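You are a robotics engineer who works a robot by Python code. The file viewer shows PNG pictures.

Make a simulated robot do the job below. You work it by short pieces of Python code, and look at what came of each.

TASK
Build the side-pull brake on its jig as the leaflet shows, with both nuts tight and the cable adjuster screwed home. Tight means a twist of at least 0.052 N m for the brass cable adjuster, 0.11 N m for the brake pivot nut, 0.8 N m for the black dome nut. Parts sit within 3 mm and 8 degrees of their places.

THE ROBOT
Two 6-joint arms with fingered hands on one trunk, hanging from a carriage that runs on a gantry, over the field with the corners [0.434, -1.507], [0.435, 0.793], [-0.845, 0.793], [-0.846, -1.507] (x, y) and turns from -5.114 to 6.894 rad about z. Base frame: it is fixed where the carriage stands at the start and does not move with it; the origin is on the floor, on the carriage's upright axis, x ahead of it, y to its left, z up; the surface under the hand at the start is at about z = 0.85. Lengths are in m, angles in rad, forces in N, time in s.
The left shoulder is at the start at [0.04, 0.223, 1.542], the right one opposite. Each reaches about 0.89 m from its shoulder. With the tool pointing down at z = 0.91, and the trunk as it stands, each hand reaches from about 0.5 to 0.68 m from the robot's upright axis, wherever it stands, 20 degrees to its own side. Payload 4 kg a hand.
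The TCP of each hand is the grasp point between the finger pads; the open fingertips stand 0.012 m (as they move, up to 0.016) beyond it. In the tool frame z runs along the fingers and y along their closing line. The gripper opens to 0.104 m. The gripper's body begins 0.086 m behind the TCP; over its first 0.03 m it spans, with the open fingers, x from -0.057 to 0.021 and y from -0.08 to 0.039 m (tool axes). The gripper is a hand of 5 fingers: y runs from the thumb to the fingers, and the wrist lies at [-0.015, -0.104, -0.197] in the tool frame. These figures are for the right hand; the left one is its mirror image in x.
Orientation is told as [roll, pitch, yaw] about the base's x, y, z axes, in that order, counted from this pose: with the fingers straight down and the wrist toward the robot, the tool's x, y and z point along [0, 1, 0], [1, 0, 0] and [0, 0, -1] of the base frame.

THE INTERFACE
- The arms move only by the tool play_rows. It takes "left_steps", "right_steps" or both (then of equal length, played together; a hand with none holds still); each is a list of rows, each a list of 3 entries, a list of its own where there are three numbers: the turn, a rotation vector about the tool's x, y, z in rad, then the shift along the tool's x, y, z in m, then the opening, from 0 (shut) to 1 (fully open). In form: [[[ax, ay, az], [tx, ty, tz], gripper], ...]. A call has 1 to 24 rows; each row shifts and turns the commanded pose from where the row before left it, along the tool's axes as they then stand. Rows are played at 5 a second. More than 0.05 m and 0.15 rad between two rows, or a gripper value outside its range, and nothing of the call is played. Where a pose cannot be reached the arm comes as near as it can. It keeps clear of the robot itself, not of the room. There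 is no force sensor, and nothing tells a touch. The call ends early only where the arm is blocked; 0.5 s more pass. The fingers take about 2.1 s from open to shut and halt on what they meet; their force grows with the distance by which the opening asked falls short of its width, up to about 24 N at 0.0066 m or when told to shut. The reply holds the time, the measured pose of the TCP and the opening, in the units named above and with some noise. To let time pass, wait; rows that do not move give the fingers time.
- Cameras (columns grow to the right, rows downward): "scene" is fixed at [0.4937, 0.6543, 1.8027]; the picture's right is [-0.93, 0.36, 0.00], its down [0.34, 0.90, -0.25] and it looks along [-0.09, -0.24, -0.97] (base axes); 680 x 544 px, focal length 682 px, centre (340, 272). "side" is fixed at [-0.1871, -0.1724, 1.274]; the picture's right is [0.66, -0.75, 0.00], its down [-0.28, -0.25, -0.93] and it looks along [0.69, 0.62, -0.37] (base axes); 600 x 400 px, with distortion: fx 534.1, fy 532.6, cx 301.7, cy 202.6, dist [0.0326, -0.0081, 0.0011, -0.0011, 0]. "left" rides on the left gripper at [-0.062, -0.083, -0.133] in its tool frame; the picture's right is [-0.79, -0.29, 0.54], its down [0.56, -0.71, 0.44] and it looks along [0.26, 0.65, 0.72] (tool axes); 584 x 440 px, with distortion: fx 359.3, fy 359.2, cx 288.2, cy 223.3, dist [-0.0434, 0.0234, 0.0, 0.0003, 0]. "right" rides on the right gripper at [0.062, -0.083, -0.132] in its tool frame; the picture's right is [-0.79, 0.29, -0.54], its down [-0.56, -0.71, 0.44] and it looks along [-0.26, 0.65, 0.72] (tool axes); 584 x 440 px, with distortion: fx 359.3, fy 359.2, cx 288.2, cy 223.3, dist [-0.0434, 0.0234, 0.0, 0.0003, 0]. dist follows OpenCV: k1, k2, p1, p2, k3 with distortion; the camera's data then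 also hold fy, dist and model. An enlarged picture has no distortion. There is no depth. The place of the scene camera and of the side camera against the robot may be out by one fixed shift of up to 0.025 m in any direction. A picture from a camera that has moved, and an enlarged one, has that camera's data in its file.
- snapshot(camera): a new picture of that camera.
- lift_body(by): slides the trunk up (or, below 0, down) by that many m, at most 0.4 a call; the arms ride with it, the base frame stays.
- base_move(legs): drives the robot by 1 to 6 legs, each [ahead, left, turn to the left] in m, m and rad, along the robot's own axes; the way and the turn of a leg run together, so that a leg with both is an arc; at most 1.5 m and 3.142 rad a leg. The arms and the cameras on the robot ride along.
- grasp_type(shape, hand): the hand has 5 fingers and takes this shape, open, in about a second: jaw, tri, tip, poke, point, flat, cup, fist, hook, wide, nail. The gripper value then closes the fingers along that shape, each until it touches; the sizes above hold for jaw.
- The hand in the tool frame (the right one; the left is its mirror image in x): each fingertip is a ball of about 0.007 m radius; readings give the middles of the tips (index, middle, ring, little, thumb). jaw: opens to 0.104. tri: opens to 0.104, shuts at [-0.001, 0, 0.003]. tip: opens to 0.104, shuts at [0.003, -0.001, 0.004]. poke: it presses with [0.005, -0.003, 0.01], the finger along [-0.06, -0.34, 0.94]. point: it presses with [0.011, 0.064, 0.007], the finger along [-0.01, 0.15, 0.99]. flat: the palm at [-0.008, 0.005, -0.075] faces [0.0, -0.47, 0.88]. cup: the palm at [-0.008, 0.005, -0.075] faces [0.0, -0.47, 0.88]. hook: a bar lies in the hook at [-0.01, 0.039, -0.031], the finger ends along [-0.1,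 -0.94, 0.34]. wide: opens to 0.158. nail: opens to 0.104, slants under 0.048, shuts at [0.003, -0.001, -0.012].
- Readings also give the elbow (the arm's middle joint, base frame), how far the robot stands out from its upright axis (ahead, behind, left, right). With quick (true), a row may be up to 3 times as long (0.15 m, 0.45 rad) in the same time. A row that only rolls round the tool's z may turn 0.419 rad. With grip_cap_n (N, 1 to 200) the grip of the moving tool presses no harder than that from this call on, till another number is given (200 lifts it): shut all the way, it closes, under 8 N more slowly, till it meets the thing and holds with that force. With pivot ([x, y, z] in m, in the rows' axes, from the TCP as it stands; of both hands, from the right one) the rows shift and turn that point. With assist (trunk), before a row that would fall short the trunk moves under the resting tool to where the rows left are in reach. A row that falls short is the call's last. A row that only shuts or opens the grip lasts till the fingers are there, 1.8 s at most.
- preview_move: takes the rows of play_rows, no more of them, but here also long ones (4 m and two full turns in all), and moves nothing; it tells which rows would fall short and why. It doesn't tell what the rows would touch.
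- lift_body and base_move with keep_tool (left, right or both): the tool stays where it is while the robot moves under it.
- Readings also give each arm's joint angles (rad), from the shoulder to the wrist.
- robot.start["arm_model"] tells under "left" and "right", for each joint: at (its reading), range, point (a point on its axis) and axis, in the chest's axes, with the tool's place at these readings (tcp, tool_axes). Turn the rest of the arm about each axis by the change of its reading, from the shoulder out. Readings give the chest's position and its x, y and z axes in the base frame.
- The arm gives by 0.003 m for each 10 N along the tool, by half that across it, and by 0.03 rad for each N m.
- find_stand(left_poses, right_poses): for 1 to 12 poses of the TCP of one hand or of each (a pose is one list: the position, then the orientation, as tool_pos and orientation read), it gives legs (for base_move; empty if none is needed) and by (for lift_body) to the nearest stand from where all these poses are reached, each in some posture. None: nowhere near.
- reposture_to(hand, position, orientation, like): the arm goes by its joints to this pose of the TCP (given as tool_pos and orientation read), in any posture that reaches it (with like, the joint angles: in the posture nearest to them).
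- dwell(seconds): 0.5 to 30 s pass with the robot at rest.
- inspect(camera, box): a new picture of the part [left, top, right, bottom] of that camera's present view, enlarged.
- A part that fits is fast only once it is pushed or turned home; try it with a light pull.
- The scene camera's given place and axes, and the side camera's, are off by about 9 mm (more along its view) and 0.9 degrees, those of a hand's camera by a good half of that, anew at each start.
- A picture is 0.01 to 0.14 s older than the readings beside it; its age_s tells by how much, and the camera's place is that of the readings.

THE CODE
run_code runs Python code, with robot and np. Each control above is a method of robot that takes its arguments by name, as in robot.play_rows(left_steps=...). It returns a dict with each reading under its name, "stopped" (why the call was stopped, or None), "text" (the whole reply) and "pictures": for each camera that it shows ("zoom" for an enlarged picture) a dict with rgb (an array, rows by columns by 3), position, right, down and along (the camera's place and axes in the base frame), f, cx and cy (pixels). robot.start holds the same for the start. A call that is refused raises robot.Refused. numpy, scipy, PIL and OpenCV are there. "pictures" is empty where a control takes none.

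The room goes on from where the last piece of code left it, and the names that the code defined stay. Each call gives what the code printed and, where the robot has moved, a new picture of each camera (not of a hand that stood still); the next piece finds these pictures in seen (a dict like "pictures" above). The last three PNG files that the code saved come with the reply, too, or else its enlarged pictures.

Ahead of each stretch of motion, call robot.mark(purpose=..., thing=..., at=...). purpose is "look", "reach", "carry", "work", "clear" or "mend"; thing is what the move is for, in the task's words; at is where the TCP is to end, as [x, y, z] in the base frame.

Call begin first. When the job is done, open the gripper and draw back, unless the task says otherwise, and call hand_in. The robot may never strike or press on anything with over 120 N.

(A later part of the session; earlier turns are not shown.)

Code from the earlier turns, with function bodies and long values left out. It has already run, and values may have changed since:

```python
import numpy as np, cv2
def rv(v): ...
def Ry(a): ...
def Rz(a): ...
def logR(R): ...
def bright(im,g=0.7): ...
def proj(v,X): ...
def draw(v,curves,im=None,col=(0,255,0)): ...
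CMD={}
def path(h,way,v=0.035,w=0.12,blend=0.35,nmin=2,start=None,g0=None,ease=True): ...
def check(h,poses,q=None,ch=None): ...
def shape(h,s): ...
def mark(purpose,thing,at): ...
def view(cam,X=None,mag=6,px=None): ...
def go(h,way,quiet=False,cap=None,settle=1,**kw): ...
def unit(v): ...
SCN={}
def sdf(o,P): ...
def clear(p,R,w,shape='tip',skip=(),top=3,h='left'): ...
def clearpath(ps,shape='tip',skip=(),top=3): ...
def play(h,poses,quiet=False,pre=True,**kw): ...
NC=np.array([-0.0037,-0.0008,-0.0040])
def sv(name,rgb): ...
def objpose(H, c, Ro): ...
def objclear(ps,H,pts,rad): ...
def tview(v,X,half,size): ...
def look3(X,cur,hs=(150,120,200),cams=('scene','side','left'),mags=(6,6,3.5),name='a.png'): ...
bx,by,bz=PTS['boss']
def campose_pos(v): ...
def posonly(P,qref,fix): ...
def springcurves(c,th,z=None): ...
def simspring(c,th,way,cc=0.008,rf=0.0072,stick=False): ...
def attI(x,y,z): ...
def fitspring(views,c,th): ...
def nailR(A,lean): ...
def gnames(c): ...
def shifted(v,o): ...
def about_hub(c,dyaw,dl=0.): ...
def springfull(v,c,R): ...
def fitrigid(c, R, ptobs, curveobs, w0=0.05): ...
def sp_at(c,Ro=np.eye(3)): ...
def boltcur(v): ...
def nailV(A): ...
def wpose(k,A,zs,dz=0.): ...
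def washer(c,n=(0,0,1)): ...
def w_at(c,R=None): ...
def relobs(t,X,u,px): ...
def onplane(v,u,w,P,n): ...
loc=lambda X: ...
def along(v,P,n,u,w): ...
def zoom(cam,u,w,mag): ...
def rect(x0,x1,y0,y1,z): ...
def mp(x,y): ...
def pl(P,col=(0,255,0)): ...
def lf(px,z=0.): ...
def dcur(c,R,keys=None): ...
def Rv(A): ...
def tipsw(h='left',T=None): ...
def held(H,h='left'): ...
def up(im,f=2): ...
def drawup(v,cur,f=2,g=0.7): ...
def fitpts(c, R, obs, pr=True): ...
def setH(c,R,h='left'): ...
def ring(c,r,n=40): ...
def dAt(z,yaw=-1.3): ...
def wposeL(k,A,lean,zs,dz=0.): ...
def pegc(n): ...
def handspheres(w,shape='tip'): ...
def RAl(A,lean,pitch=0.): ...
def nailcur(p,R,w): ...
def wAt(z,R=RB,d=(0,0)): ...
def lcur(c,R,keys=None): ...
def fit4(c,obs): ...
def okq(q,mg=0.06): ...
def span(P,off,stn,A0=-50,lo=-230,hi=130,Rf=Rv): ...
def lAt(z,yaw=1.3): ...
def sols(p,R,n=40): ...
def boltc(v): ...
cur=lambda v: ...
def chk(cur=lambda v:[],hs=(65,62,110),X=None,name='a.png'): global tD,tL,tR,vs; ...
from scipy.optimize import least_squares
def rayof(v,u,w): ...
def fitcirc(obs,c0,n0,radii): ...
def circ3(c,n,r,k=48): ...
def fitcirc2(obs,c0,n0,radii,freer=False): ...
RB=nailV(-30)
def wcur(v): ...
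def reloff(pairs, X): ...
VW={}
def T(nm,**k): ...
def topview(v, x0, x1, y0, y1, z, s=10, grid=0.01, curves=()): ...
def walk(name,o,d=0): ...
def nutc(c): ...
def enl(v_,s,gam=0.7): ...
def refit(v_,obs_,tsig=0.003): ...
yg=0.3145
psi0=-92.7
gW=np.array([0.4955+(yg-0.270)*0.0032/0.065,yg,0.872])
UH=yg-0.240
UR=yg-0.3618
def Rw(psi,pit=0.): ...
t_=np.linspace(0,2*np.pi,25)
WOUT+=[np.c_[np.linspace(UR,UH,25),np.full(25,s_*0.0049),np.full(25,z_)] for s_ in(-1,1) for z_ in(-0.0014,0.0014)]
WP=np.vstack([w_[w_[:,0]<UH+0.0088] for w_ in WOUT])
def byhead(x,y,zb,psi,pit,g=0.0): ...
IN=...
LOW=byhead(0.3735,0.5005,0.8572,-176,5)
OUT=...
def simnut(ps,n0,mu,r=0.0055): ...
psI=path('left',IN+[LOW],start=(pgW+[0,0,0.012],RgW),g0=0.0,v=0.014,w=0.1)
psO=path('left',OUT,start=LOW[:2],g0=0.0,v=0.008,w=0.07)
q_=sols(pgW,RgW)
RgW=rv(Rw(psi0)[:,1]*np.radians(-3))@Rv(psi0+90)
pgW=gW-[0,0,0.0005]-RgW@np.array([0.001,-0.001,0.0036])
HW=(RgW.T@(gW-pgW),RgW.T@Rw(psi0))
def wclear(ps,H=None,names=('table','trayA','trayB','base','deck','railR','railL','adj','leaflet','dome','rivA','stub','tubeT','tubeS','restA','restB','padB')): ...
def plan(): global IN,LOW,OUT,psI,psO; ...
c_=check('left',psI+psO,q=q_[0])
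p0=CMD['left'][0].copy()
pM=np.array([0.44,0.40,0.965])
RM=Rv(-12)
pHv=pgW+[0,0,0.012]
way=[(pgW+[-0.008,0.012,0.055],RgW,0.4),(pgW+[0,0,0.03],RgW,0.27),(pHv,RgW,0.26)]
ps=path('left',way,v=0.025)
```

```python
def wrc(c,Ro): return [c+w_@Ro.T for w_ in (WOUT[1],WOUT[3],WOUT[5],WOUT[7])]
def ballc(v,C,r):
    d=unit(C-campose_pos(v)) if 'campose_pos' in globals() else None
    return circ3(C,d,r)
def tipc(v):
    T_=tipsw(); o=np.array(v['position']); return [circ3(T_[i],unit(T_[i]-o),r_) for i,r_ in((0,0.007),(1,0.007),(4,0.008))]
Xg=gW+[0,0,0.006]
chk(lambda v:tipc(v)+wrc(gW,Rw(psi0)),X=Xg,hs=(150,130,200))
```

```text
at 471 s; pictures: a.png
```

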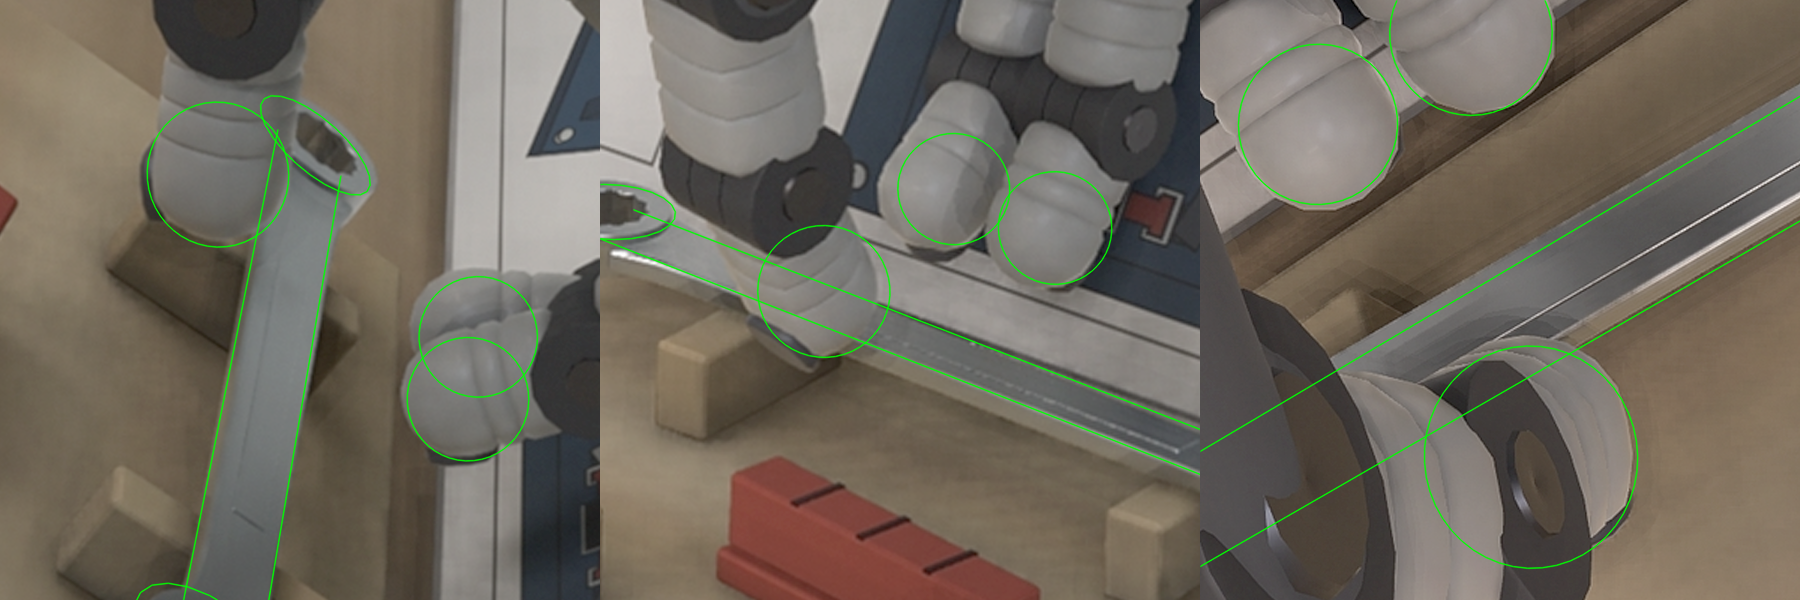

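```python
pG=pgW+[0,-0.0003,-0.0006]
mark('reach','wrench',pG)
r=go('left',[(pG+[0,0,0.004],RgW,0.24),(pG,RgW,0.2)],v=0.005,settle=1)
r=play('left',[(pG,RgW,g_) for g_ in (0.15,0.11,0.07,0.0,0.0)],grip_cap_n=10)
print(np.round(tipsw()*1000,1))
chk(lambda v:tipc(v)+wrc(gW,Rw(psi0)),X=gW,hs=(150,130,200))
```

```text
left217 t 473.0 cmd [0.4987 0.3133 0.8745] rpy [-2.9  0.1 -2.7] w 0.02 | read-cmd [-1.7  1.2 -0. ] fk-cmd [0.1 0.1 0.3] rot [2. 1. 0.] 
left218 t 475.1 cmd [0.4987 0.3133 0.8745] rpy [-2.9  0.1 -2.7] w 0.0087 | read-cmd [-1.5  1.2  0.2] fk-cmd [0.1 0.1 0.3] rot [2. 1. 0.] 
[[509.4 306.4 871.3]
 [510.5 322.6 870.3]
 [493.2 344.4 935.5]
 [492.2 359.2 939.9]
 [489.4 313.9 872.2]]
at 475 s; pictures: scene, left, side, a.png
```

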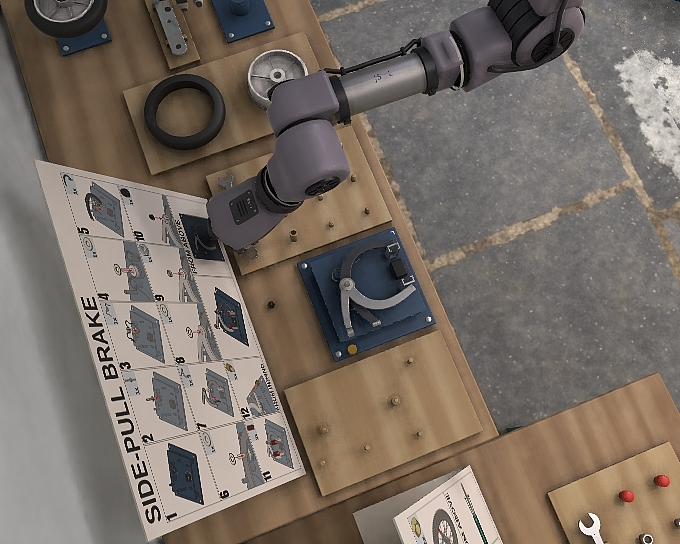

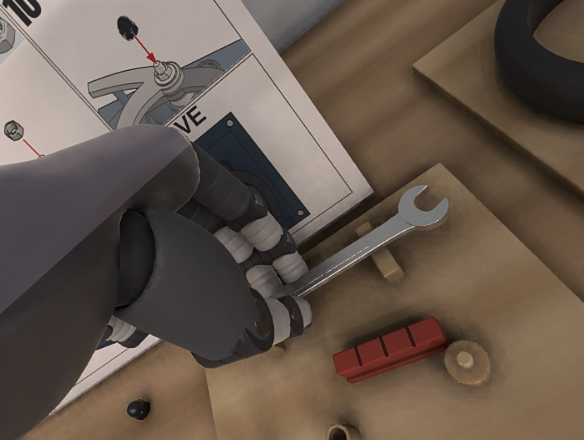

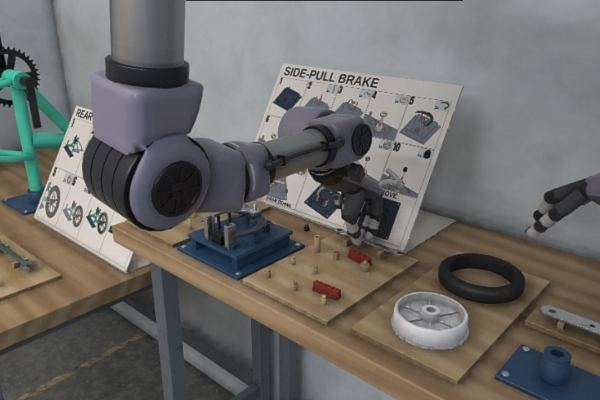

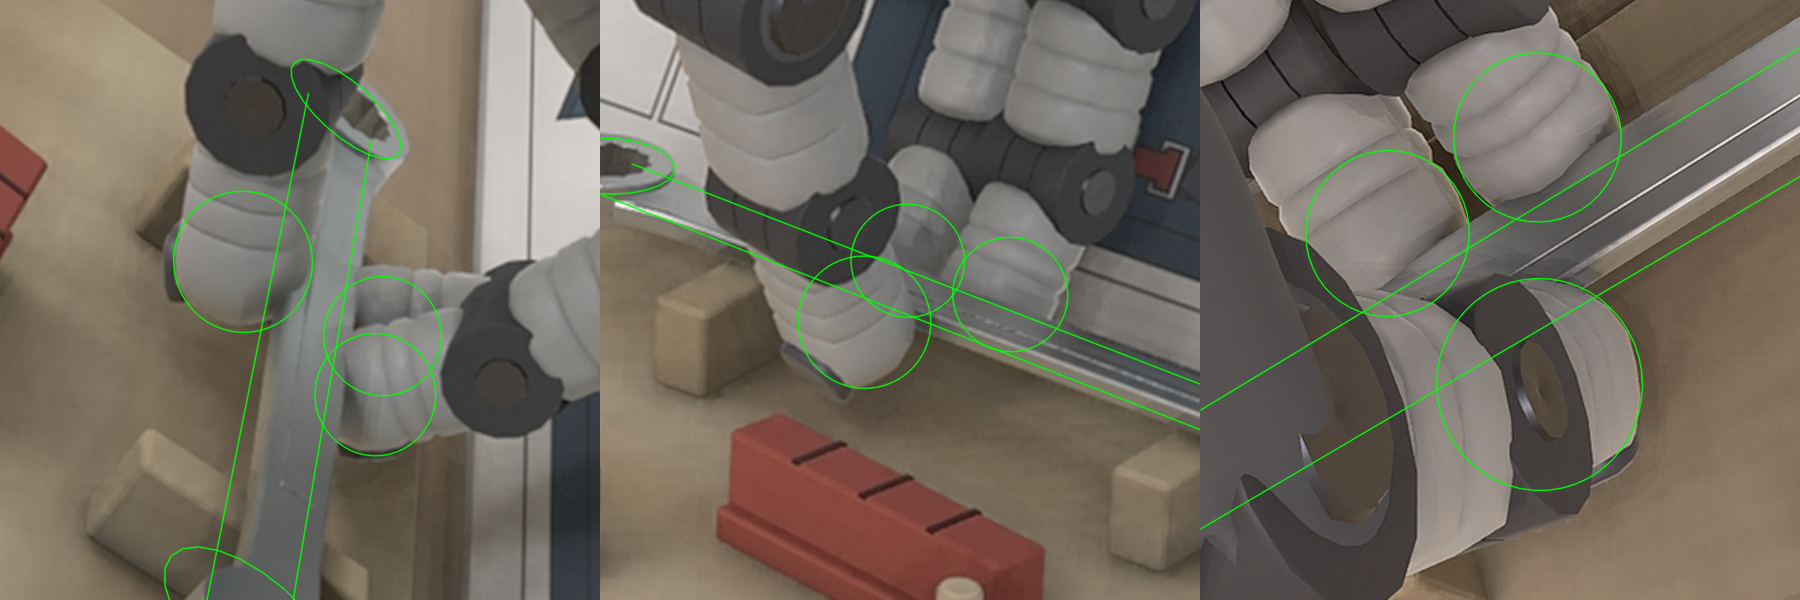

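```python
mark('carry','wrench',pG+[0,0,0.014])
r=go('left',[(pG+[-0.002,0.003,0.014],RgW,0.0)],v=0.006,cap=10,settle=2)
print(np.round(tipsw()*1000,1))
def wlook(cams=('scene','right','side','left'),hs=(70,110,90,170),name='a.png'):
    global VW
    c,Ro=held(HW); out=[]; VW={}
    for nm,X in (('r',c+Ro@[UR,0,0]),('o',c+Ro@[UH,0,0])):
        row=[]
        for cam,hf in zip(cams,hs):
            try:
                v=view(cam,X,6); t=tview(v,X,hf,450); VW[nm,cam]=t; row.append(draw(t,wrc(c,Ro)))
            except Exception as e: row.append(np.zeros((450,450,3),np.uint8))
        out.append(np.hstack(row))
    sv(name,np.vstack(out))
wlook()
```

```text
left219 t 476.6 cmd [0.4967 0.3163 0.8885] rpy [-2.9  0.2 -2.7] w 0.0087 | read-cmd [-1.1  1.4 -2.4] fk-cmd [ 0.4 -0.4 -0.8] rot [2. 3. 0.] 
[[507.4 309.4 885.3]
 [508.5 325.6 884.3]
 [493.8 347.  953. ]
 [492.4 363.4 956.2]
 [487.4 316.9 886.2]]
at 477 s; pictures: scene, left, side, a.png
```

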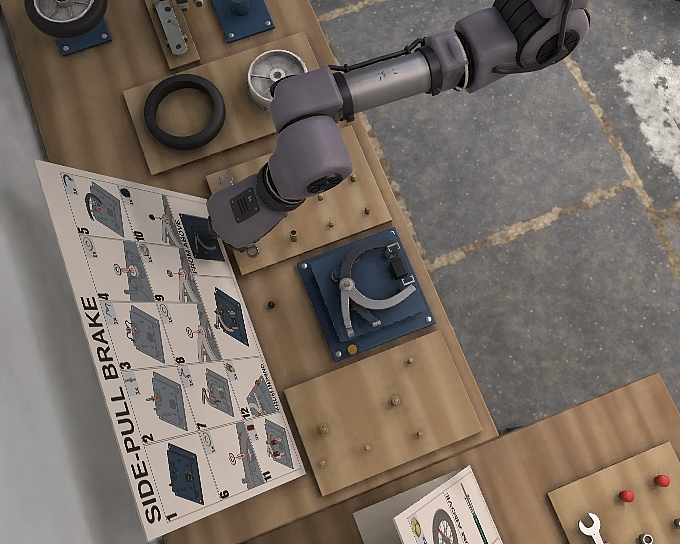

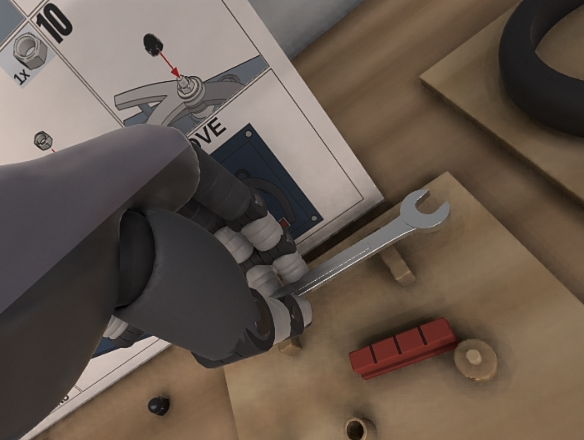

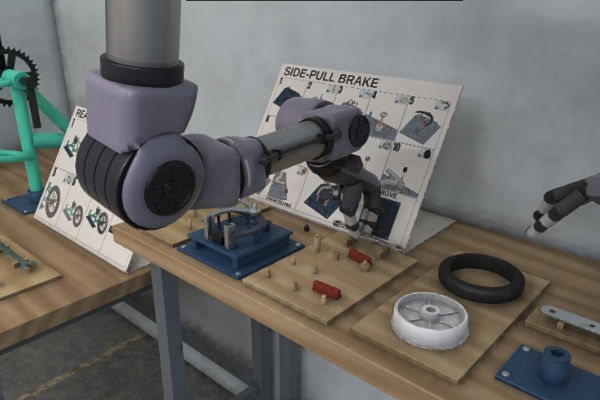

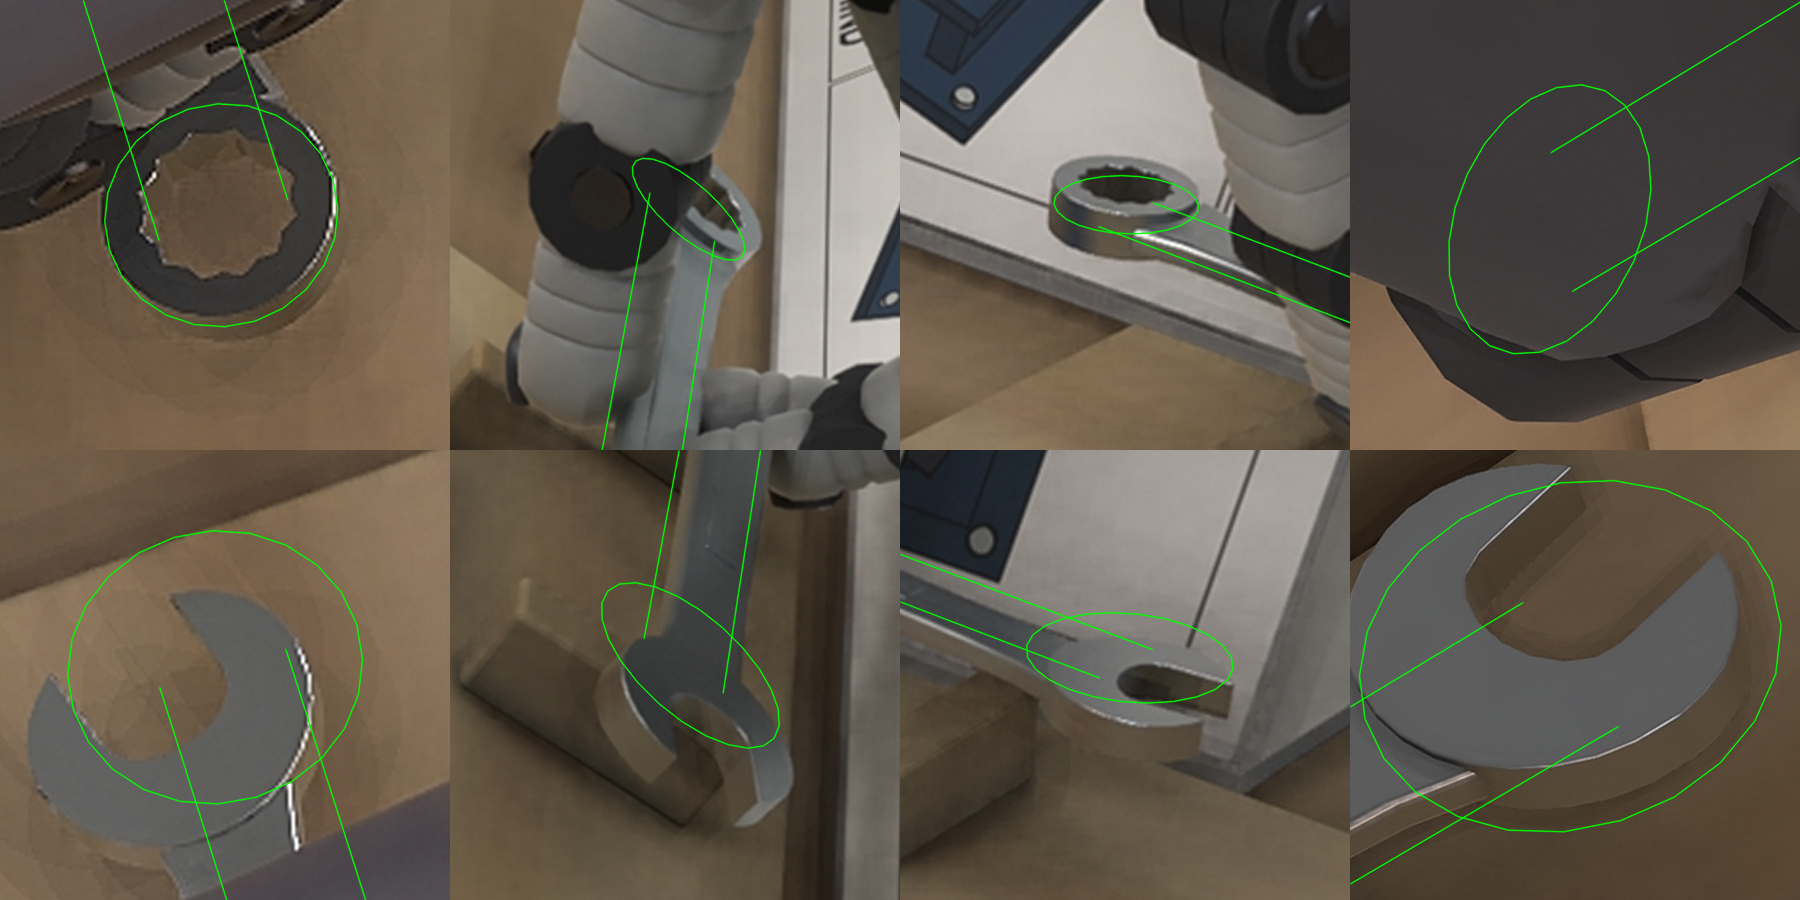

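```python
R_=Rw(psi0)
KW={k:R_.T@(np.array(X)-gW) for k,X in dict(ring=[0.4997,0.3618,0.8748],tp=[0.5022,0.2335,0.8739],tm=[0.4916,0.2314,0.8739]).items()}
print(KW)
def wfit(obs_,setit=True,rollsig=0.05):
    global HW
    c0,R0w=held(HW)
    def f(x):
        c=c0+x[:3]; Ro=R0w@rv(x[3:]); out=[]
        for v,u,w,k in obs_:
            X=c+Ro@(KW[k] if isinstance(k,str) else k); s=np.linalg.norm(np.array(proj(v,X+np.array(v['right'])*0.001))-proj(v,X))
            out+=list((np.array(proj(v,X))-[u,w])/s)
        return np.r_[out,x[3]/rollsig*0.5,x[:3]*100,x[4:]*2]
    s=least_squares(f,np.zeros(6),x_scale=[.001]*3+[.02]*3); x=s.x
    c=c0+x[:3]; Ro=R0w@rv(x[3:])
    print('res',s.fun[:-6].round(1),'shift mm',(x[:3]*1000).round(1),'rot deg',np.degrees(x[3:]).round(1))
    print('head',(c+Ro@[UH,0,0]).round(4),'ring',(c+Ro@[UR,0,0]).round(4),'grip',c.round(4),'pitch',np.degrees(-np.arcsin(Ro[2,0])).round(1),'psi',np.degrees(np.arctan2(Ro[1,0],Ro[0,0])).round(1))
    if setit: HW=setH(c,Ro); print('HW',HW[0])
ob=[(VW['r','scene'],217,203,'ring'),(VW['r','side'],225,184,'ring'),(VW['r','right'],262,207,'ring'),
    (VW['o','scene'],52,226,'tp'),(VW['o','scene'],171,146,'tm'),(VW['o','right'],312,352,'tp'),(VW['o','right'],225,305,'tm'),(VW['o','side'],333,235,'tp'),(VW['o','side'],302,272,'tm'),(VW['o','left'],220,18,'tp'),(VW['o','left'],368,105,'tm')]
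wfit(ob)
```

```text
{'ring': array([-0.0473, -0.0002,  0.0028]), 'tp': array([0.0807, 0.0083, 0.0019]), 'tm': array([ 0.0833, -0.0022,  0.0019])}
res [-0.8  0.   0.9  0.2 -1.  -0.9 -0.8 -0.5 -0.5 -0.2 -0.6 -0.4 -0.4  0.   0.7 -0.5  0.5 -0.5 -0.4  1.2 -0.5  1.4] shift mm [ 2.2 -0.3 -0.4] rot deg [-1.6  3.   1.7]
head [0.4966 0.2425 0.8811] ring [0.4987 0.3641 0.8875] grip [0.4979 0.3169 0.885 ] pitch 3.0 psi -91.0
HW [0.0008 0.0012 0.0035]
at 477 s; pictures: none, as the robot has not moved
```

```python
def plan():
    global IN,LOW,OUT,psI,psO
    IN=[byhead(0.470,0.395,0.884,-112,3),byhead(0.452,0.448,0.8655,-126,3),byhead(0.425,0.464,0.8640,-142,3),byhead(0.398,0.483,0.8640,-162,3),byhead(0.3735,0.5005,0.8640,-177,3)]
    LOW=byhead(0.3735,0.5005,0.8574,-177,6)
    OUT=[byhead(0.378,0.488,0.8574,-174,6),byhead(0.389,0.474,0.8574,-167,6),byhead(0.402,0.463,0.8574,-157,6),byhead(0.413,0.4565,0.8574,-147,6),byhead(0.421,0.453,0.8574,-140,6)]
    psI=path('left',IN[2:]+[LOW],start=IN[1][:2],g0=0.0,v=0.012,w=0.09)
    psO=path('left',OUT,start=LOW[:2],g0=0.0,v=0.008,w=0.07)
    for nm,ps in(('in',psI),('out',psO)):
        print(nm,len(ps),'hand',clearpath([(p,R,0.08) for p,R,g in ps],'tri',skip=('wrench','ring'),top=6))
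        print('   wrench',wclear(ps))
plan()
way=[byhead(0.490,0.29,0.886,-96,3)]+IN[:2]
ps=path('left',way,v=0.02,w=0.1); print(len(ps),clearpath([(p,R,0.08) for p,R,g in ps],'tri',skip=('wrench','ring'),top=4),wclear(ps))
mark('carry','wrench',IN[1][0])
r=go('left',way,v=0.02,w=0.1,cap=10,settle=2)
wlook()
```

```text
in 13 hand [(1.4, 'index', 'deck', 12), (2.7, 'thumb', 'base', 12), (2.9, 'index', 'base', 12), (7.2, 'thumb', 'deck', 12), (7.5, 'thumb', 'table', 12), (8.1, 'index', 'table', 12)]
   wrench [(0.1, 'base', 12), (3.8, 'railL', 11), (5.3, 'table', 12), (7.3, 'stub', 7), (7.9, 'deck', 10), (10.3, 'leaflet', 0)]
out 12 hand [(2.8, 'index', 'deck', 0), (2.9, 'index', 'base', 0), (2.9, 'thumb', 'base', 0), (7.5, 'thumb', 'table', 0), (8.1, 'index', 'table', 0), (8.1, 'middle', 'table', 0)]
   wrench [(0.1, 'base', 0), (5.3, 'table', 0), (7.2, 'railL', 0), (9.5, 'stub', 3), (11.4, 'deck', 0), (17.3, 'leaflet', 8)]
12 [(7.0, 'middle', 'restB', 0), (9.4, 'thumb', 'restB', 1), (10.5, 'index', 'restB', 1), (11.8, 'middle', 'table', 11)] [(8.6, 'base', 11), (10.2, 'leaflet', 11), (11.0, 'restA', 0), (13.2, 'trayB', 11), (13.8, 'table', 11), (14.1, 'restB', 5)]
left220 t 479.5 cmd [0.4943 0.5086 0.8749] rpy [ -3.   -1.5 -37.8] w 0.0087 | read-cmd [-1.1  0.7 -1.6] fk-cmd [-0.9 -0.1 -0.5] rot [0. 2. 0.]
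at 480 s; pictures: scene, left, side, a.png
```

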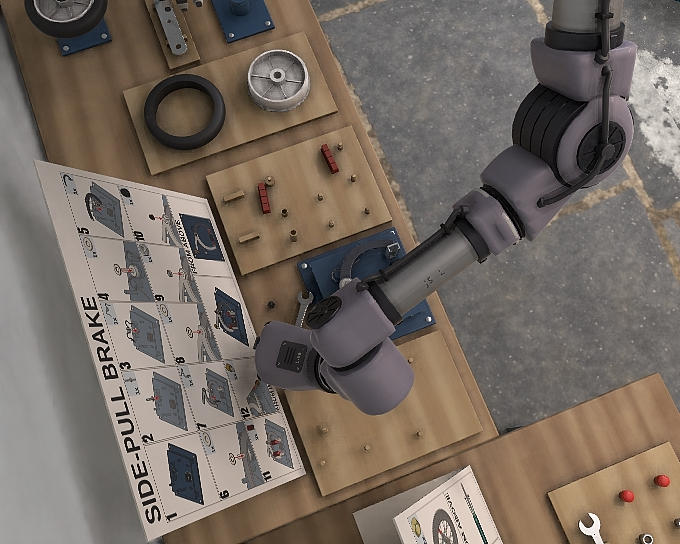

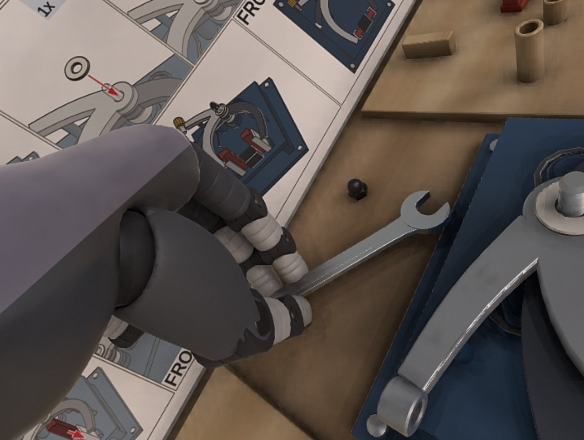

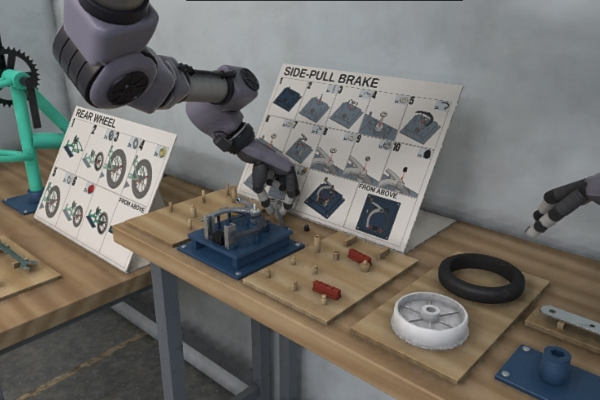

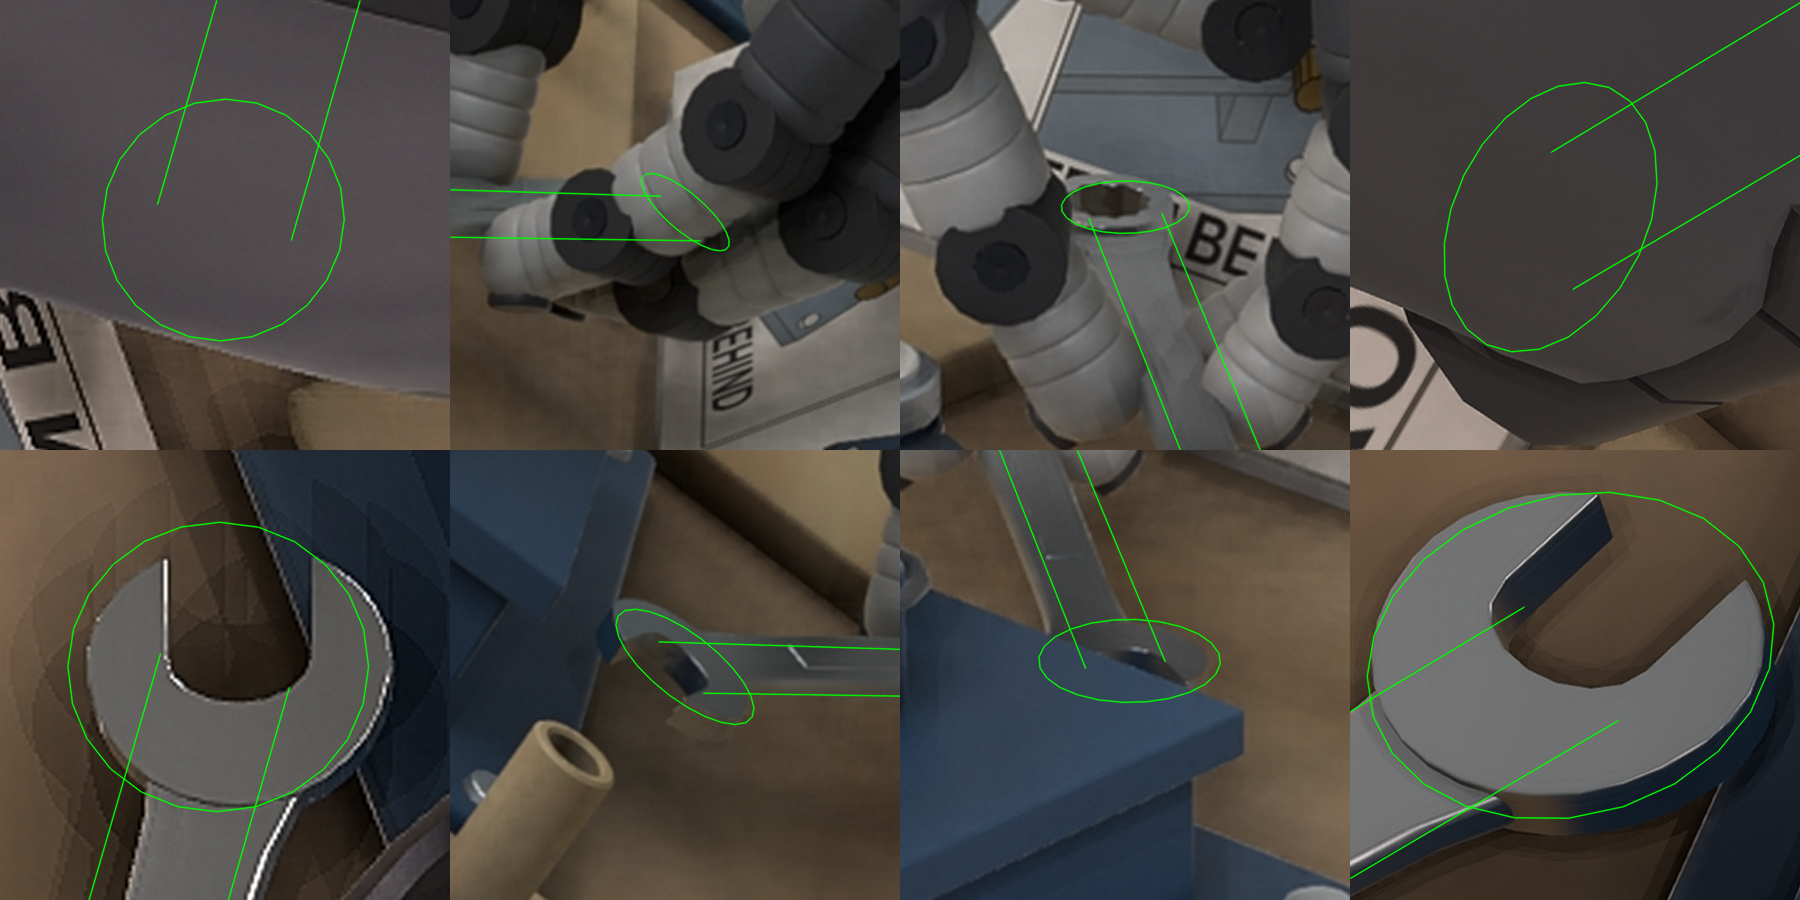

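```python
ob=[(VW['r','side'],213,200,'ring'),(VW['o','scene'],165,110,'tp'),(VW['o','scene'],313,108,'tm'),(VW['o','left'],246,45,'tp'),(VW['o','left'],397,130,'tm'),(VW['o','right'],229,249,'tp')]
wfit(ob,False)
c,Ro=held(HW); X=c+Ro@[UH,0,0]
v=view('right',X,6); t=tview(v,X,70,800); v2=view('scene',np.array([0.436,0.49,0.87]),4)
sv('a.png',np.hstack([bright(t['rgb']) if False else draw(t,[]),draw(t,wrc(c,Ro)+[np.array([[0.4437,0.39,0.8565],[0.4437,0.55,0.8565]]),np.array([[0.4287,0.55,0.884],[0.4287,0.4065,0.884],[0.4287,0.4065,0.878],[0.38,0.4065,0.878]])])]))
```

```text
res [ 0.   0.  -0.5 -0.5 -0.6 -0.3  0.7  0.7  0.4  0.8  1.  -0.4] shift mm [-1.7  0.2  1.2] rot deg [-2.6  0.1  0.1]
head [0.4503 0.4482 0.8686] ring [0.5217 0.5467 0.8751] grip [0.494  0.5084 0.8726] pitch 3.1 psi -125.9
at 480 s; pictures: a.png
```

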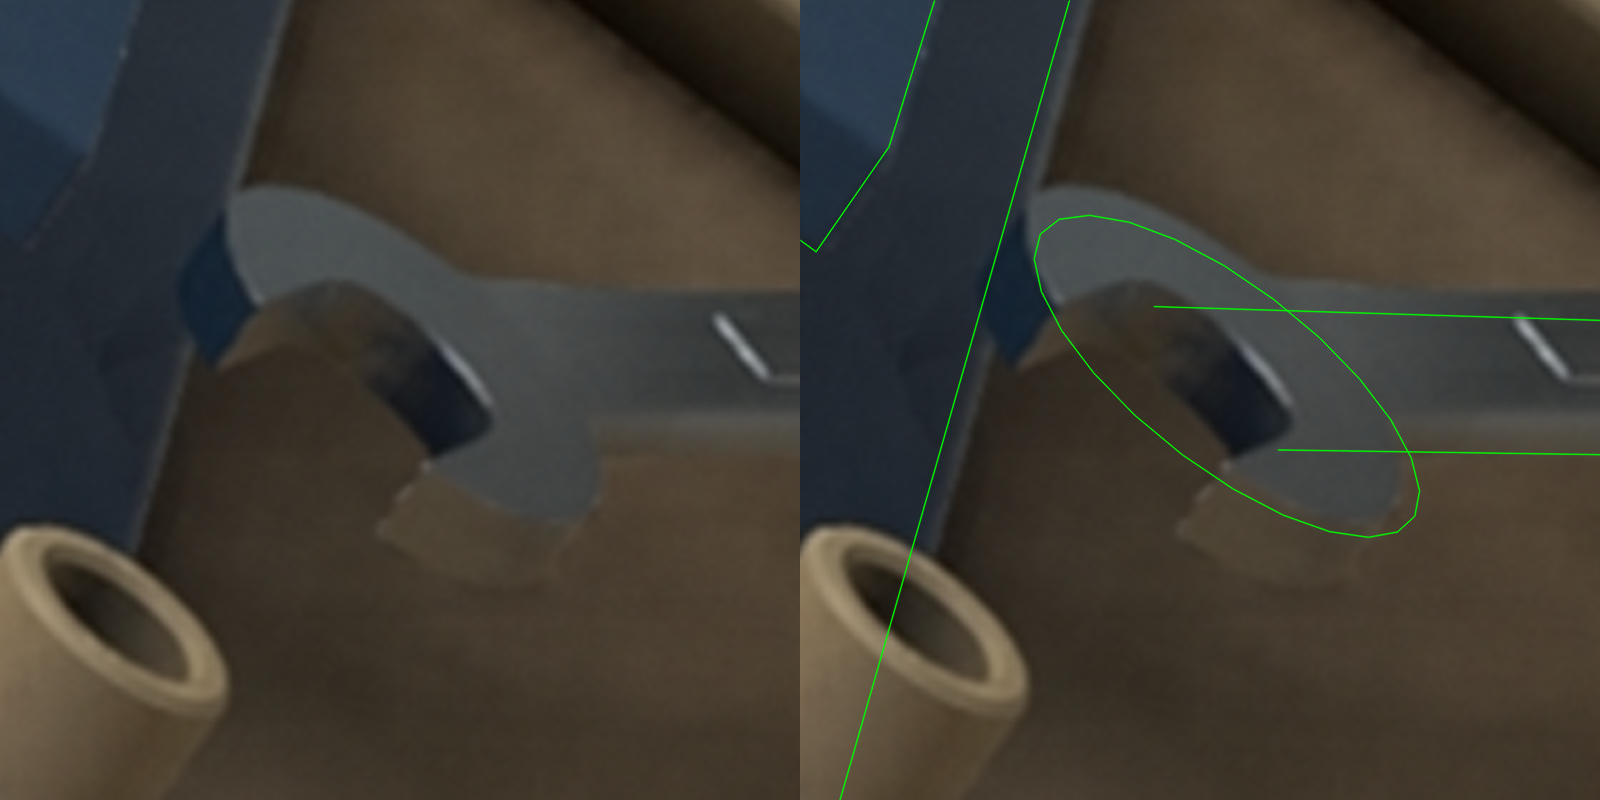

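```python
ob=ob[:-1]+[(t,428,465,'tp'),(t,260,303,'tm')]
HW0=HW
wfit(ob,True)
HW=(HW[0],HW0[1])
plan()
pre=byhead(0.3775,0.4985,0.8638,-175.5,3)
way=IN[2:4]+[pre]
ps=path('left',way,v=0.012,w=0.09); print(len(ps),clearpath([(p,R,0.08) for p,R,g in ps],'tri',skip=('wrench','ring'),top=4),wclear(ps))
mark('work','pivot nut',pre[0])
r=go('left',way,v=0.012,w=0.09,cap=10,settle=2)
c,Ro=held(HW)
def jigl(v): return [np.array([[0.4437,0.39,0.8565],[0.4437,0.55,0.8565]]),np.array([[0.4287,0.529,0.884],[0.4287,0.4065,0.884],[0.4287,0.4065,0.878],[0.38,0.4065,0.878]])]
vs=look3(c+[-0.005,0,0.008],lambda v:tipc(v)+wrc(c,Ro)+jigl(v),hs=(130,120,260),cams=('right','side','left'),mags=(6,6,2))
```

```text
res [-0.   0.  -0.6 -0.5 -0.6 -0.2  0.6  0.6  0.4  0.9  0.3 -0.3  0.5 -0.1] shift mm [-1.7  0.2  1.1] rot deg [-0.8  0.2  0.1]
head [0.4505 0.4481 0.8684] ring [0.5218 0.5466 0.8751] grip [0.4941 0.5084 0.8725] pitch 3.2 psi -125.9
HW [-0.0002 -0.0002  0.0024]
in 13 hand [(1.9, 'index', 'base', 12), (1.9, 'thumb', 'base', 12), (2.3, 'index', 'deck', 12), (6.5, 'thumb', 'table', 12), (7.1, 'index', 'table', 12), (7.1, 'middle', 'table', 12)]
   wrench [(0.1, 'base', 12), (3.8, 'railL', 11), (5.3, 'table', 12), (7.3, 'stub', 7), (7.9, 'deck', 10), (10.3, 'leaflet', 0)]
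out 12 hand [(1.9, 'index', 'base', 0), (2.3, 'thumb', 'base', 0), (3.8, 'index', 'deck', 0), (6.5, 'thumb', 'table', 0), (7.1, 'index', 'table', 0), (7.1, 'middle', 'table', 0)]
   wrench [(0.1, 'base', 0), (5.3, 'table', 0), (7.2, 'railL', 0), (9.5, 'stub', 3), (11.4, 'deck', 0), (17.3, 'leaflet', 8)]
12 [(4.8, 'index', 'base', 11), (5.9, 'thumb', 'base', 11), (7.7, 'index', 'deck', 11), (8.9, 'thumb', 'table', 11)] [(5.8, 'railL', 11), (6.9, 'base', 10), (7.2, 'stub', 6), (8.1, 'deck', 11), (11.7, 'leaflet', 2), (12.1, 'table', 10)]
left221 t 482.4 cmd [0.452  0.5043 0.8721] rpy [ -2.8  -1.4 -87.1] w 0.0098 | read-cmd [-0.5  1.2 -1.2] fk-cmd [-0.   0.5 -0.6] rot [ 3. -3.  3.]
at 482 s; pictures: scene, left, side, a.png
```

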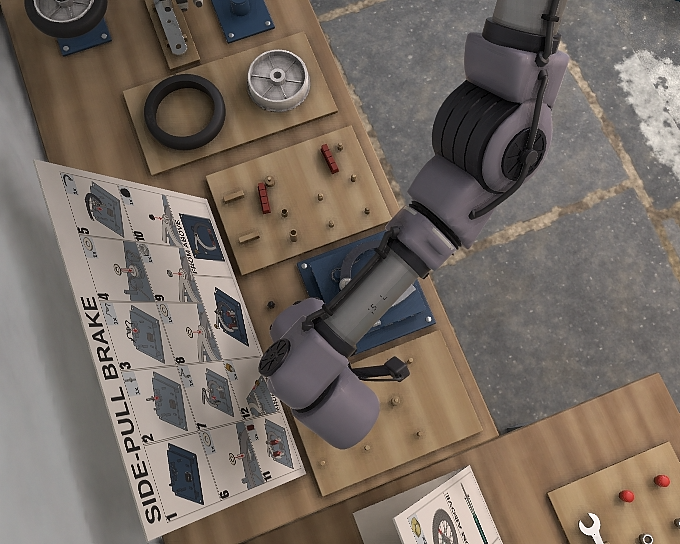

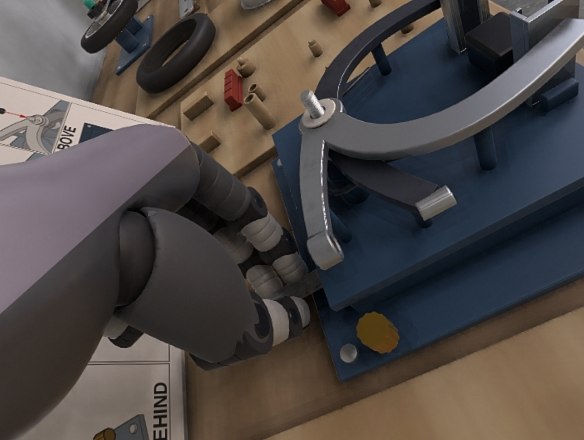

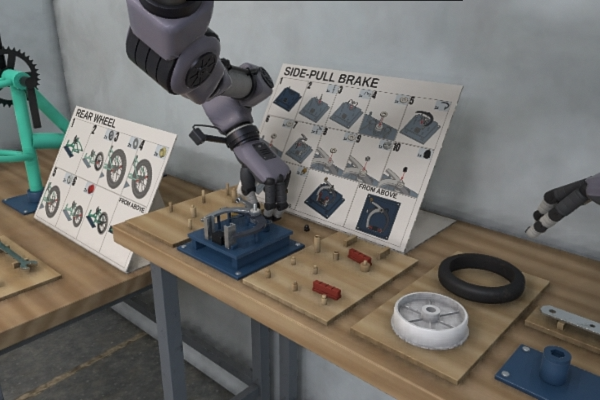

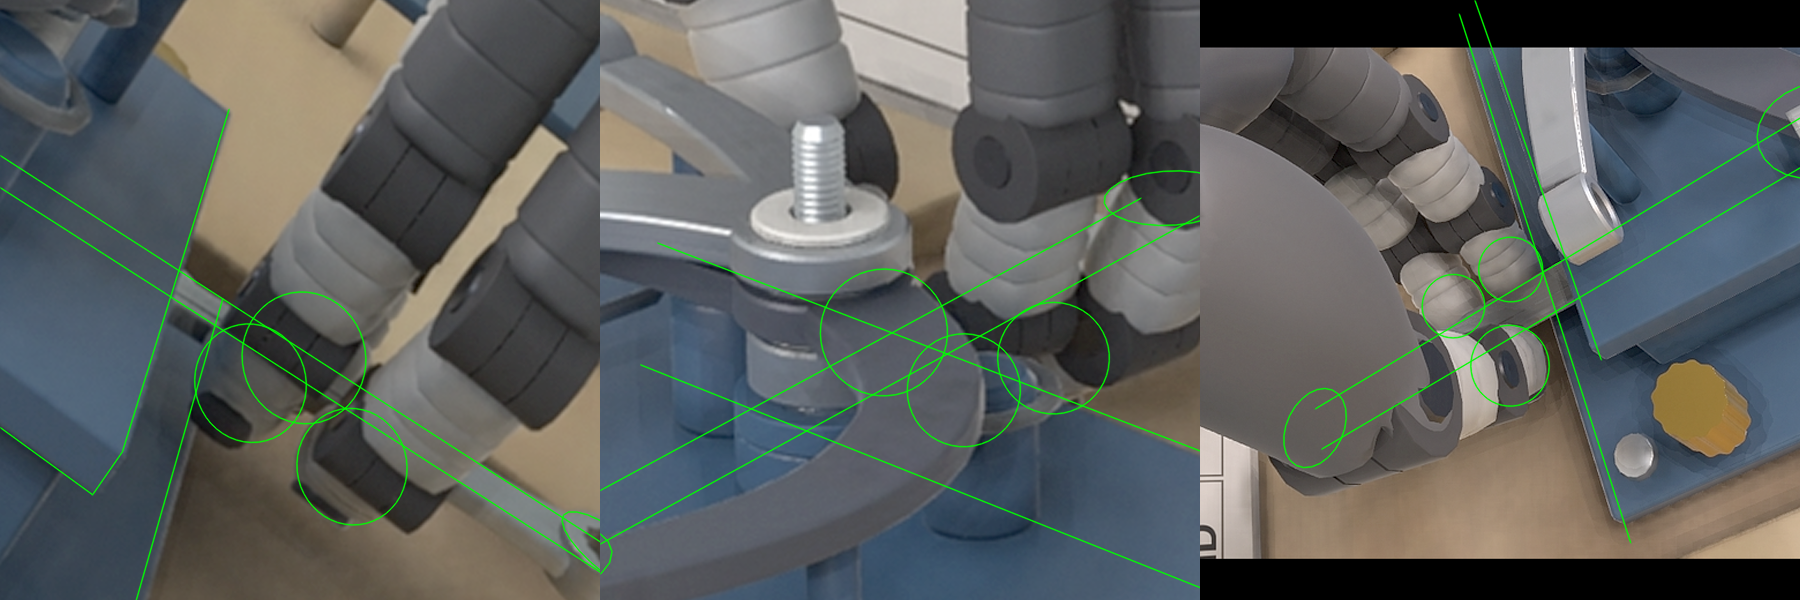

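```python
mark('work','pivot nut',LOW[0])
r=go('left',[IN[4],LOW],v=0.004,w=0.03,cap=10,settle=2)
c,Ro=held(HW)
X=c+Ro@[-0.012,0,0]
v=view('right',X,6); t=tview(v,X,190,1000)
v2=view('left',c+Ro@[0.012,0,0],4); t2=tview(v2,c+Ro@[0.012,0,0],150,800)
sv('a.png',np.hstack([draw(t,wrc(c,Ro)+jigl(t)),np.vstack([draw(t2,wrc(c,Ro)),np.zeros((200,800,3),np.uint8)])]))
```

```text
left222 t 483.9 cmd [0.4477 0.5043 0.8696] rpy [ -0.2  -1.4 -88.8] w 0.009 | read-cmd [-0.6  2.4 -0.8] fk-cmd [-0.3  0.  -0.2] rot [2. 3. 1.]
at 484 s; pictures: scene, left, side, a.png
```

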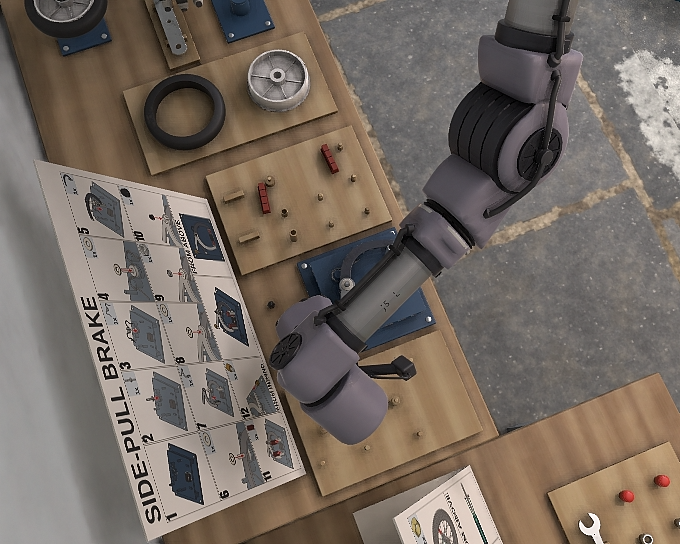

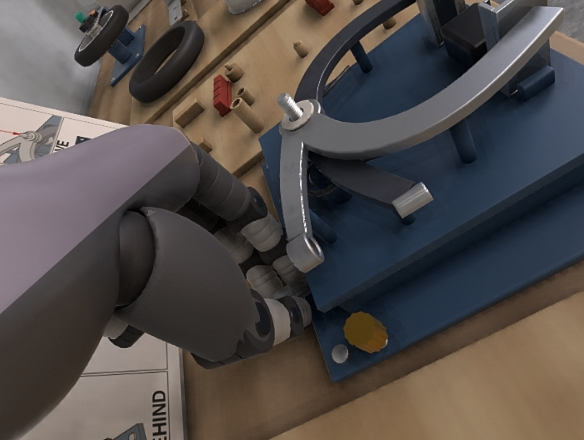

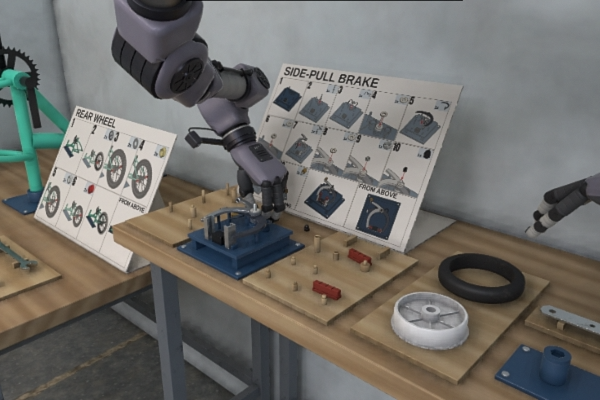

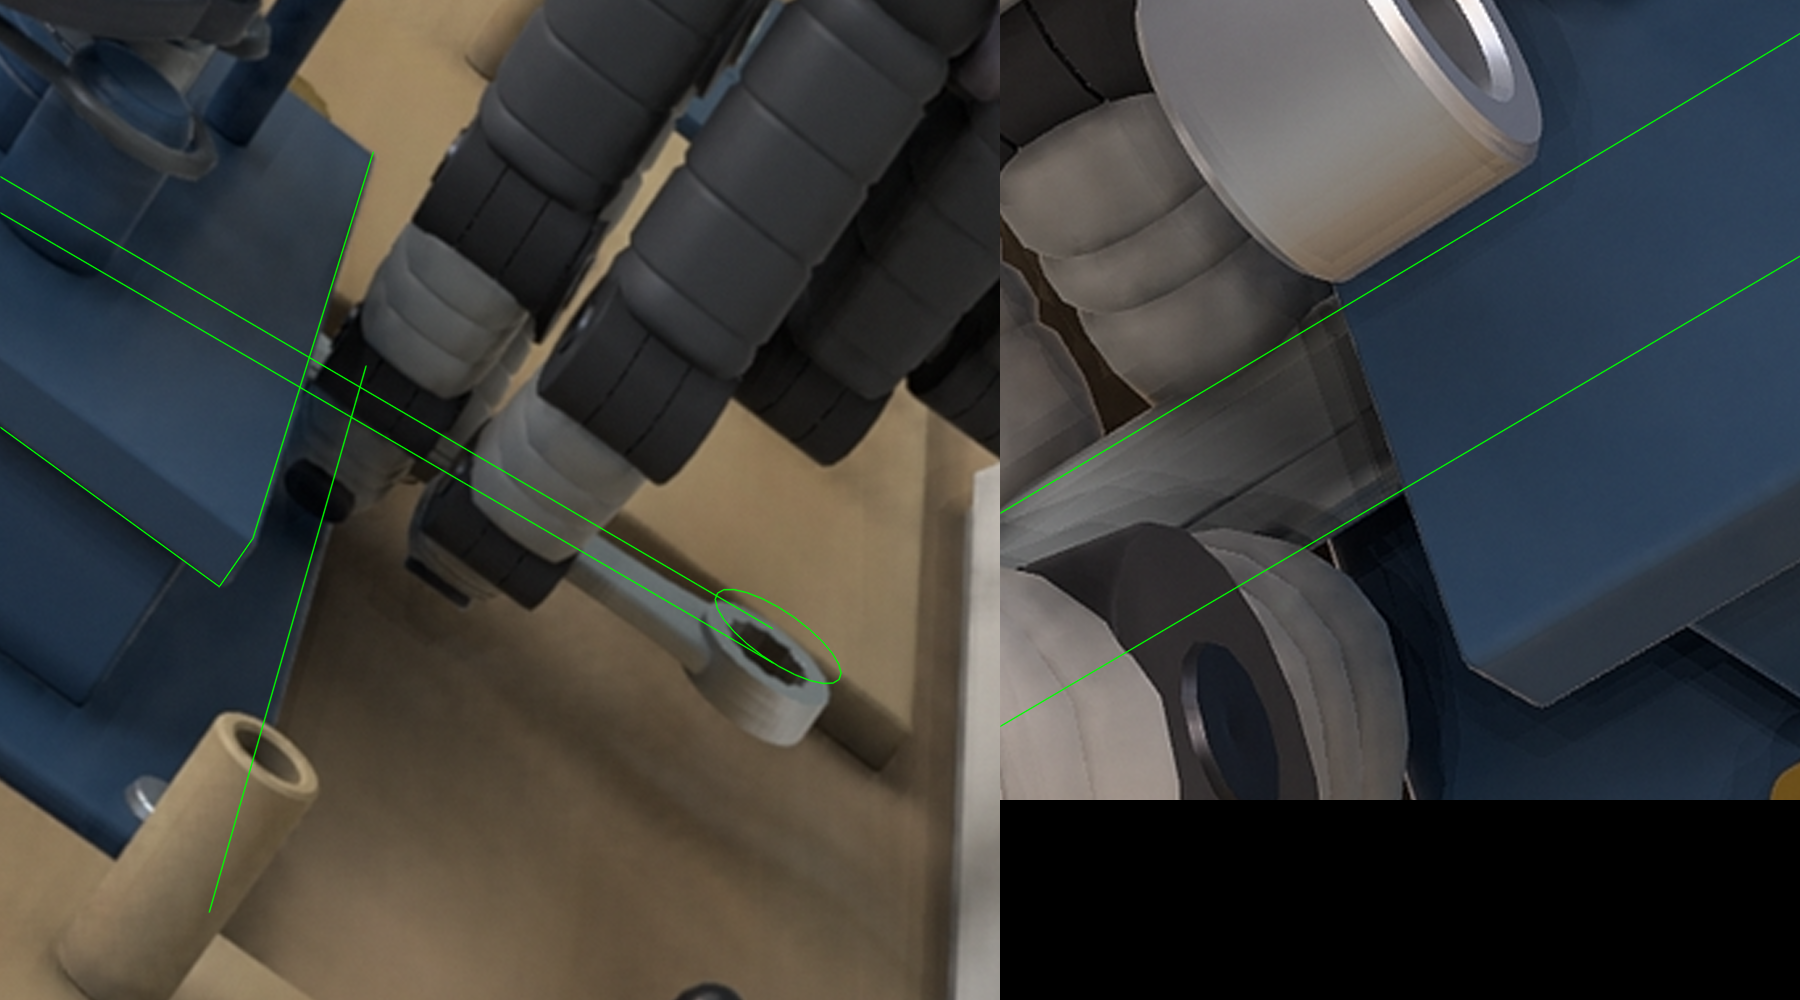

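```python
way=[(p+[0,0,0.0006],R,g) for p,R,g in OUT]
mark('work','pivot nut',way[-1][0])
r=go('left',way,v=0.007,w=0.06,cap=10,settle=2)
c,Ro=held(HW)
X=np.array([0.436,0.455,0.86])
vs=look3(X,lambda v:wrc(c,Ro)+jigl(v),hs=(130,110,220),cams=('right','scene','left'),mags=(6,6,3))
```

```text
left223 t 487.7 cmd [0.4779 0.5006 0.8702] rpy [ -0.2  -1.6 -52. ] w 0.0 | read-cmd [0.9 0.7 0.1] fk-cmd [-0.2 -0.2 -0.2] rot [-4.  2. -2.]
at 490 s; pictures: scene, left, side, a.png
```

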